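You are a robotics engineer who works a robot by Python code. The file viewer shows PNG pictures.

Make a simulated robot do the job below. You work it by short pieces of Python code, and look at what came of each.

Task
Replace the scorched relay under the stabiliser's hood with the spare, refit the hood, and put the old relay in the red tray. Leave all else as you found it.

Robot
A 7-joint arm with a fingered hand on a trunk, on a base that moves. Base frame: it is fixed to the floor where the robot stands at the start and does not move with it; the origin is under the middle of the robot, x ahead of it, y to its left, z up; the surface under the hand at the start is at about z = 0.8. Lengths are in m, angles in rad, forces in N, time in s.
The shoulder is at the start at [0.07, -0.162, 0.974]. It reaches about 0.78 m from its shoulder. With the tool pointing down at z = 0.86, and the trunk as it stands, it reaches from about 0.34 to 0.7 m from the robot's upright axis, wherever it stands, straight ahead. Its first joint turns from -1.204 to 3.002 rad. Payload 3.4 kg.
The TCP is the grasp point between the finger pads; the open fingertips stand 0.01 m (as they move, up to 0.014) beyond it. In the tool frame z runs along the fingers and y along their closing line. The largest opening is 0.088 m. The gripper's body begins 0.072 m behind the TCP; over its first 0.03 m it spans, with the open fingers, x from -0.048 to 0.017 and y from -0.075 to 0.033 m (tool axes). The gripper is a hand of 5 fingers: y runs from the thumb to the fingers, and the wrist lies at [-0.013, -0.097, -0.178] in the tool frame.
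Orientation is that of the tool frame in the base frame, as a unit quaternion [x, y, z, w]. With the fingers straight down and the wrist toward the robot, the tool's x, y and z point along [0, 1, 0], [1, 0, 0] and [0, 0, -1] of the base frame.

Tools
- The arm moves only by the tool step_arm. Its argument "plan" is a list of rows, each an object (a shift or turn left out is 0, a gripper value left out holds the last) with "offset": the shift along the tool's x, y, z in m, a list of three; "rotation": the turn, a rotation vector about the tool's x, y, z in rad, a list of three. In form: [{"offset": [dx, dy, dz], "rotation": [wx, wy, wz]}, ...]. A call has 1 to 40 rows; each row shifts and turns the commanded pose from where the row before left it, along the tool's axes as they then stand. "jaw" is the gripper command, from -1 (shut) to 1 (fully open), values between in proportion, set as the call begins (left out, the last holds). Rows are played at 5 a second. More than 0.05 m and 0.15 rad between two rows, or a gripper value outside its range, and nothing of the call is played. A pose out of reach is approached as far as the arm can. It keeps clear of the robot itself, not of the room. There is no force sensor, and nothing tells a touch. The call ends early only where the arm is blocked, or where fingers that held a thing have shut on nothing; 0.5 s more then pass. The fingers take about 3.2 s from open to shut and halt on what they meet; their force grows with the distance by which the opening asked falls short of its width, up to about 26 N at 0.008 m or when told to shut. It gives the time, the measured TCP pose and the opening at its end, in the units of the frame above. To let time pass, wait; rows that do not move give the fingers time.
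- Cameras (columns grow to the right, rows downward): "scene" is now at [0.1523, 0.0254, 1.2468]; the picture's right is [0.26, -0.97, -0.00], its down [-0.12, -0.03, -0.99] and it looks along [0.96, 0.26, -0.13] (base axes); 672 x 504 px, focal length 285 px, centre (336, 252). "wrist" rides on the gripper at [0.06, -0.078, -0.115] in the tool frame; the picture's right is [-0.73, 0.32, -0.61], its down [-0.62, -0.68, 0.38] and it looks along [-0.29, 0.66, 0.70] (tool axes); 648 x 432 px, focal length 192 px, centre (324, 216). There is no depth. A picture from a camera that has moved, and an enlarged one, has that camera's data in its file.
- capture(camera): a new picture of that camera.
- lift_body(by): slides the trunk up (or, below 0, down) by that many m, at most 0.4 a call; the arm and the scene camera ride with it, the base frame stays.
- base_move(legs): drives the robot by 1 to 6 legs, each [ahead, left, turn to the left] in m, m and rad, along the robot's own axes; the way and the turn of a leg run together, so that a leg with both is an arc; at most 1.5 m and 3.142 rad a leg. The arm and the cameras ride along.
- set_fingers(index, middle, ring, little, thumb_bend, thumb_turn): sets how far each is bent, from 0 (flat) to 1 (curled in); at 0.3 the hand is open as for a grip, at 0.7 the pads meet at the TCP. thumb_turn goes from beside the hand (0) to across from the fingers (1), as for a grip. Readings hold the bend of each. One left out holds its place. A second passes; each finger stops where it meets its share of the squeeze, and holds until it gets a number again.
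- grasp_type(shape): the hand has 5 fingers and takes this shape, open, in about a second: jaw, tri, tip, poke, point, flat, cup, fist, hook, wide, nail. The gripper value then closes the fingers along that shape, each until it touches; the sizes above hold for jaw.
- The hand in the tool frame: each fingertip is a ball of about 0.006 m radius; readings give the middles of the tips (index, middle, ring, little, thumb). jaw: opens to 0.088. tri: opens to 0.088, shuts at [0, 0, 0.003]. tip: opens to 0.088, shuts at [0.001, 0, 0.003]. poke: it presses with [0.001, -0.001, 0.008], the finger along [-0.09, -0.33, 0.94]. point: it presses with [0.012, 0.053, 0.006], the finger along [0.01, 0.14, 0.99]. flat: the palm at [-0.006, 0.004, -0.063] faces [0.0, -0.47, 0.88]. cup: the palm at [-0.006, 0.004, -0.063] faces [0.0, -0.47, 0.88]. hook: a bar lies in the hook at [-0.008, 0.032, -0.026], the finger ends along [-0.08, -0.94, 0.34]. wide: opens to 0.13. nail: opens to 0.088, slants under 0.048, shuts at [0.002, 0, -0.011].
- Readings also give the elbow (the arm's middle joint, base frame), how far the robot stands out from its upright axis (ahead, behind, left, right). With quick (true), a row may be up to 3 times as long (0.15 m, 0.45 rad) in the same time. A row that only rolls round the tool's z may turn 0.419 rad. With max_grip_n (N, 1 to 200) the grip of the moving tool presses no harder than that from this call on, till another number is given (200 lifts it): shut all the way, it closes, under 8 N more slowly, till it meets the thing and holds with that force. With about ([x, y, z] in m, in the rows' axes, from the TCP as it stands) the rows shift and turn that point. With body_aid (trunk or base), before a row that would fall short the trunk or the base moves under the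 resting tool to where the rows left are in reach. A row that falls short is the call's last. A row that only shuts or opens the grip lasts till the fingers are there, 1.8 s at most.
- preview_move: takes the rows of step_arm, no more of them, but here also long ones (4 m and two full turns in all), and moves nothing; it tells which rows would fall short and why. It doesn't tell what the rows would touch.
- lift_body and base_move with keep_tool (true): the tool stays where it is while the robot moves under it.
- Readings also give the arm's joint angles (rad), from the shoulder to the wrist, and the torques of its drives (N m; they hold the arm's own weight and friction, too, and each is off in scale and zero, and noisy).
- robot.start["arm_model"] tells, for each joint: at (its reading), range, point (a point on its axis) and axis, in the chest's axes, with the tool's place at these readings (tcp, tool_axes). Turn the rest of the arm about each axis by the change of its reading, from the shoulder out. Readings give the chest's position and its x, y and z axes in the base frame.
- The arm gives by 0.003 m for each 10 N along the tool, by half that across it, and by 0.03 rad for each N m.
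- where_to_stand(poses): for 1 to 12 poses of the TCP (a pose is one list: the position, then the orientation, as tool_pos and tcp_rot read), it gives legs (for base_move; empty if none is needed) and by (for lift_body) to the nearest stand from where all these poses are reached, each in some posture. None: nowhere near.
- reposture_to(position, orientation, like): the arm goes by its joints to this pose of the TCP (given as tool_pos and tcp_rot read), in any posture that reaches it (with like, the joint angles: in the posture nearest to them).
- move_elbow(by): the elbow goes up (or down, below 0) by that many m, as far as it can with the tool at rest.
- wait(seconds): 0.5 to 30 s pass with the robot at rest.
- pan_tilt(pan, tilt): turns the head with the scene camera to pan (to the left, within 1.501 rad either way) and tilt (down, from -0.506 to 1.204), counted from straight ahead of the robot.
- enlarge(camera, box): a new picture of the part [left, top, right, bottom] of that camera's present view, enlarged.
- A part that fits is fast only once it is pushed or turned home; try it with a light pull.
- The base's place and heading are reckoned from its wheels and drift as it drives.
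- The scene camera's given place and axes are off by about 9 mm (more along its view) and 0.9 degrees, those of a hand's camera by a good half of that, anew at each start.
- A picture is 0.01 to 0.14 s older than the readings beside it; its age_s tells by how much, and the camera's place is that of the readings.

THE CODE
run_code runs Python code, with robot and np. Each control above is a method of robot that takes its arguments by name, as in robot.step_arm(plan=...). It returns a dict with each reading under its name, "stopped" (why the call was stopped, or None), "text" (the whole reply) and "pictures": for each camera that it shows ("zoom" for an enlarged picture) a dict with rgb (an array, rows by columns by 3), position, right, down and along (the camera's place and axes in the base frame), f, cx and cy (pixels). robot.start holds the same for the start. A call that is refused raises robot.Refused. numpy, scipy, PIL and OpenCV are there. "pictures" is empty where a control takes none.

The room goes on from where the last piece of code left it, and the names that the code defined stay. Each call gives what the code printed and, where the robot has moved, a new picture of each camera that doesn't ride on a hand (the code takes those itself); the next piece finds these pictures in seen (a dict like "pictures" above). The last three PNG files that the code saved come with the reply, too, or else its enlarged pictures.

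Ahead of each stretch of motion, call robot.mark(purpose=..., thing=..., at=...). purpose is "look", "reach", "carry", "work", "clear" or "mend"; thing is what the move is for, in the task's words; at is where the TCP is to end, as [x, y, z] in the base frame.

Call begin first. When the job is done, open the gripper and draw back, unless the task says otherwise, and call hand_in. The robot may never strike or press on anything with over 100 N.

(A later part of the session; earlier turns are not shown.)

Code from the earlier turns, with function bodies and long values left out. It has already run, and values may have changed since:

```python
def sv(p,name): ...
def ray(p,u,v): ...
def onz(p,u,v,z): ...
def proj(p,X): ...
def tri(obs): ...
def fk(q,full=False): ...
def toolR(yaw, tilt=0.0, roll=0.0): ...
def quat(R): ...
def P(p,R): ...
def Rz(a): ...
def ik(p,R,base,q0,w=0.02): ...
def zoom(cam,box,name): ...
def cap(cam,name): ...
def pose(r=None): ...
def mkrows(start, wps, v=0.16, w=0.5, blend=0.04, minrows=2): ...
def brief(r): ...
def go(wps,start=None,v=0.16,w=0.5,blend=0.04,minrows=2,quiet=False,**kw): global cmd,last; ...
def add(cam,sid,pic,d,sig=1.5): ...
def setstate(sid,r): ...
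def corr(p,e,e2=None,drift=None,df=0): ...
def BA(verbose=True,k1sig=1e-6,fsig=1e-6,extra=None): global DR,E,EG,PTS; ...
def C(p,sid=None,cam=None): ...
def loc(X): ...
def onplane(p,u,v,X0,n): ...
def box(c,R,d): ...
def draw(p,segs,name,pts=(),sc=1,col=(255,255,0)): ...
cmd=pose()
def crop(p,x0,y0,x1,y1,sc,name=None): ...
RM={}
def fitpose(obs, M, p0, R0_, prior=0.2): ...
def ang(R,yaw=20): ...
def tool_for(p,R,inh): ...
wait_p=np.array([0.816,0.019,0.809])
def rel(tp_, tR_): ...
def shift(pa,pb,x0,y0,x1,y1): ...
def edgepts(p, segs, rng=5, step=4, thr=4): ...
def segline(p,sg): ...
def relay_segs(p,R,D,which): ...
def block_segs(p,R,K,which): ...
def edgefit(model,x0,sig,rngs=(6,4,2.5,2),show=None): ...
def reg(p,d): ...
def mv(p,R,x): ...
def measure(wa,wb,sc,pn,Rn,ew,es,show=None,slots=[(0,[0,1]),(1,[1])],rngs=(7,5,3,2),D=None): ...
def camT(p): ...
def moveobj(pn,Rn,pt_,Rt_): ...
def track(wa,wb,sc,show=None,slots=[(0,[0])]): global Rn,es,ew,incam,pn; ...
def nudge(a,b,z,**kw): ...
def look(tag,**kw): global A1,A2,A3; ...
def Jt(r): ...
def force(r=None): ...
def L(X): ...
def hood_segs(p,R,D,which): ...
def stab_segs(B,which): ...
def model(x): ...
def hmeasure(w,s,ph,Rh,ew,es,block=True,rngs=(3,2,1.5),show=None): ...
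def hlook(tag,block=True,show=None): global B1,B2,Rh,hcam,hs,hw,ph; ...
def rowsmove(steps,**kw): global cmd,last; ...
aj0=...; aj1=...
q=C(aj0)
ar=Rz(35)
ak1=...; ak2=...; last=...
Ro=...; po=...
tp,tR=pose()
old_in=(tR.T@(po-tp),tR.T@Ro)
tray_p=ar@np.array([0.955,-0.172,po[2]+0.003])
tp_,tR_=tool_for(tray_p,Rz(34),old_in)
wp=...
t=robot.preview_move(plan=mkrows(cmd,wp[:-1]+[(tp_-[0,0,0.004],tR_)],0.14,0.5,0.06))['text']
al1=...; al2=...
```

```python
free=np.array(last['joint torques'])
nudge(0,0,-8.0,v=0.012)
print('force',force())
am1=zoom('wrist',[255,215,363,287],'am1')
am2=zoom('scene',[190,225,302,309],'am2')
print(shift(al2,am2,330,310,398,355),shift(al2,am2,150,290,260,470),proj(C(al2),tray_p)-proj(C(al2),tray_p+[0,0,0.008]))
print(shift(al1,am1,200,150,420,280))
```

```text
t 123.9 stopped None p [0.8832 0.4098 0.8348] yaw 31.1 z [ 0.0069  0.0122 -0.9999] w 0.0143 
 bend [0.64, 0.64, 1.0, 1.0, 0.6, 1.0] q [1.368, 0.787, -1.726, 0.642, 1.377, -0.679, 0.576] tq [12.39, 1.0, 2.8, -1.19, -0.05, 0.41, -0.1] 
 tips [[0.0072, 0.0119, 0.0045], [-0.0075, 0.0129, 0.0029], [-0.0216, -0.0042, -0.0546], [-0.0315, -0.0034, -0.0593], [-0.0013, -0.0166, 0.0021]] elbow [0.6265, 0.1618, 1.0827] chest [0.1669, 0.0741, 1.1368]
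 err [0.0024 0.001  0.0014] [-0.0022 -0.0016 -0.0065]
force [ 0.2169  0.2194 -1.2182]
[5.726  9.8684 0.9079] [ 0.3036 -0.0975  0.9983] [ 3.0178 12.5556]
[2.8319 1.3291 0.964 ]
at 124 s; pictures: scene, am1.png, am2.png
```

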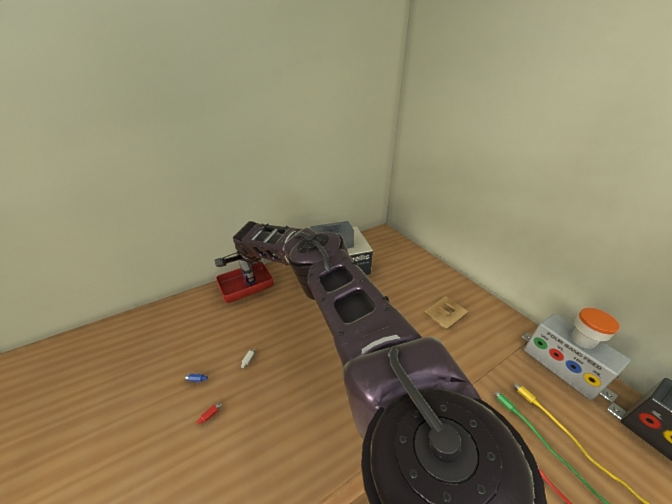

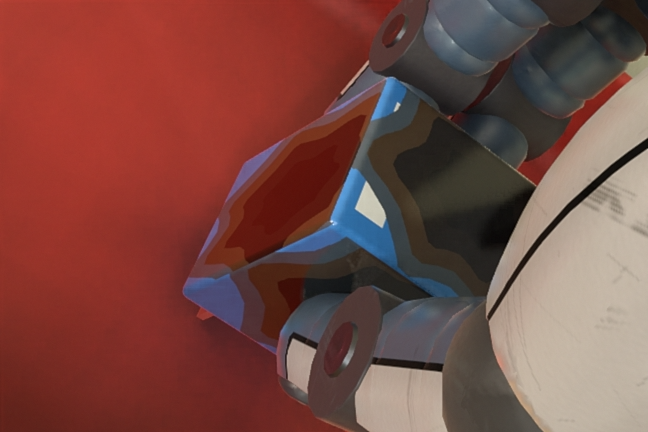

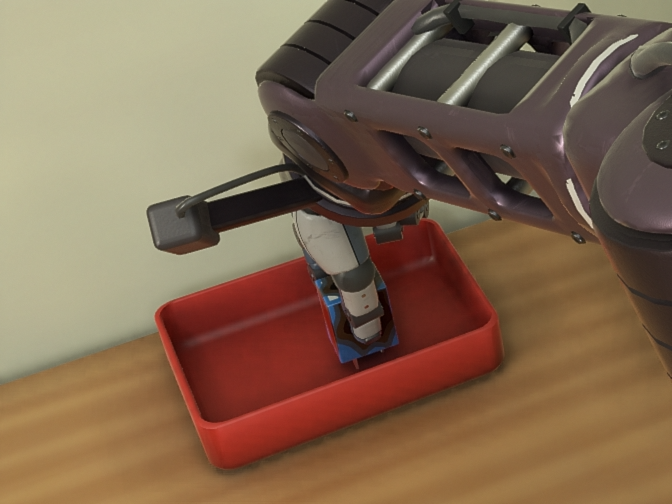

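```python
robot.mark(purpose='clear',thing='old relay',at=[0.70,0.25,1.03])
last=robot.step_arm(plan=[{}],jaw=-0.08); brief(last)
an1=zoom('wrist',[170,150,440,370],'an1')
wp=[(cmd[0]+[-0.002,-0.001,0.07],cmd[1])]
go(wp,v=0.08)
wp=[([0.72,0.27,1.02],toolR(28))]
t=robot.preview_move(plan=mkrows(cmd,wp,0.16))['text'];print(t)
if t.startswith('every'): go(wp,v=0.16,jaw=1,max_grip_n=200)
an2=zoom('scene',[190,225,302,309],'an2')
an3=zoom('scene',[277,208,389,292],'an3')
```

```text
t 125.5 stopped None p [0.8826 0.409  0.8332] yaw 31.1 z [ 0.0069  0.0122 -0.9999] w 0.0409 
 bend [0.51, 0.52, 0.96, 0.97, 0.51, 1.0] q [1.367, 0.784, -1.726, 0.642, 1.377, -0.677, 0.578] tq [13.11, 1.67, 2.69, -0.79, -0.06, 0.5, -0.03] 
 tips [[0.0073, 0.0265, 0.0033], [-0.0081, 0.0264, 0.0029], [-0.0205, -0.0055, -0.0487], [-0.0311, -0.0064, -0.0529], [0.0004, -0.0268, 0.003]] elbow [0.6272, 0.1636, 1.0822] chest [0.1669, 0.0741, 1.1367]
t 127.3 stopped None p [0.8796 0.4074 0.904 ] yaw 31.1 z [ 0.0069  0.0122 -0.9999] w 0.0409 
 bend [0.51, 0.52, 0.95, 0.96, 0.51, 1.0] q [1.543, 0.876, -1.778, 0.827, 1.335, -0.819, 0.646] tq [12.11, -0.53, 3.47, -1.09, -0.09, 0.47, -0.06] 
 tips [[0.0068, 0.0276, 0.0038], [-0.0081, 0.0264, 0.0029], [-0.0215, -0.0058, -0.0457], [-0.0294, -0.0071, -0.0522], [0.0004, -0.0268, 0.003]] elbow [0.6383, 0.1427, 1.1252] chest [0.1668, 0.0736, 1.1368]
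 err [ 0.0008 -0.0004  0.0006] [-0.0022 -0.0016 -0.0065]
every row is in reach
fingertips at the last pose, as now bent (base frame): [[0.741, 0.289, 1.017], [0.747, 0.276, 1.017], [0.725, 0.249, 1.066], [0.728, 0.241, 1.072], [0.697, 0.258, 1.017]]
t 130.8 stopped None p [0.7208 0.2708 1.0202] yaw 28.2 z [-0.0027 -0.0007 -1.    ] w 0.083 
 bend [0.3, 0.3, 0.95, 0.96, 0.34, 0.98] q [2.435, 1.457, -2.274, 2.065, 1.129, -1.408, 1.175] tq [5.48, -8.42, 4.87, -0.72, -0.39, 0.31, -0.08] 
 tips [[0.0065, 0.0502, 0.0017], [-0.0084, 0.0505, 0.0029], [-0.0215, -0.0058, -0.0457], [-0.0294, -0.0071, -0.0522], [-0.0002, -0.0507, 0.0013]] elbow [0.6315, -0.0473, 1.1698] chest [0.167, 0.0733, 1.1376]
 err [0.0008 0.0008 0.0002] [-0.0007  0.0027  0.0026]
at 131 s; pictures: scene, an1.png, an2.png, an3.png
```

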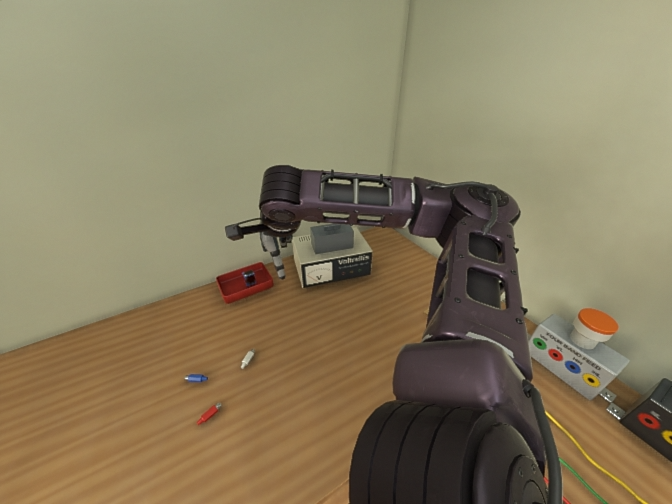

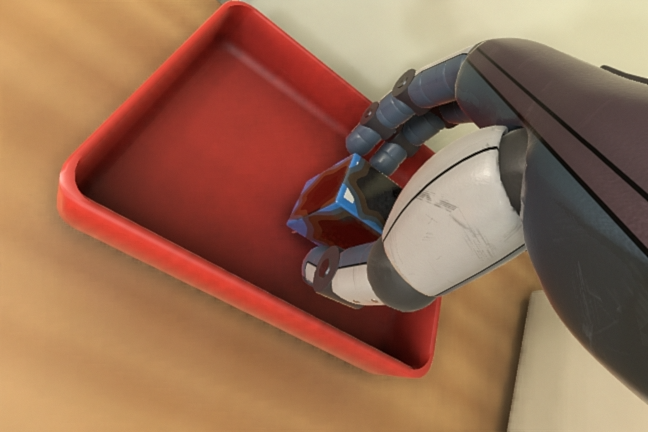

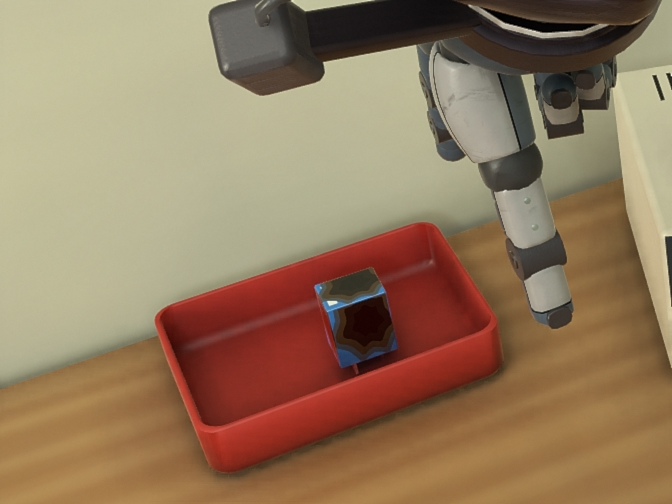

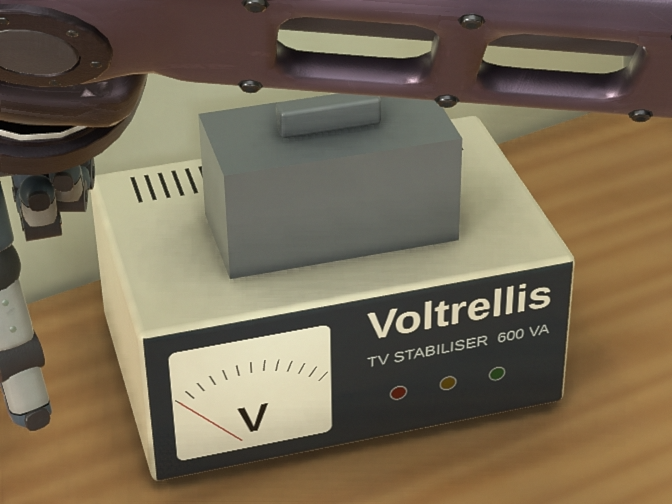

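Request:
hand_in()

```text
Handed in.
```

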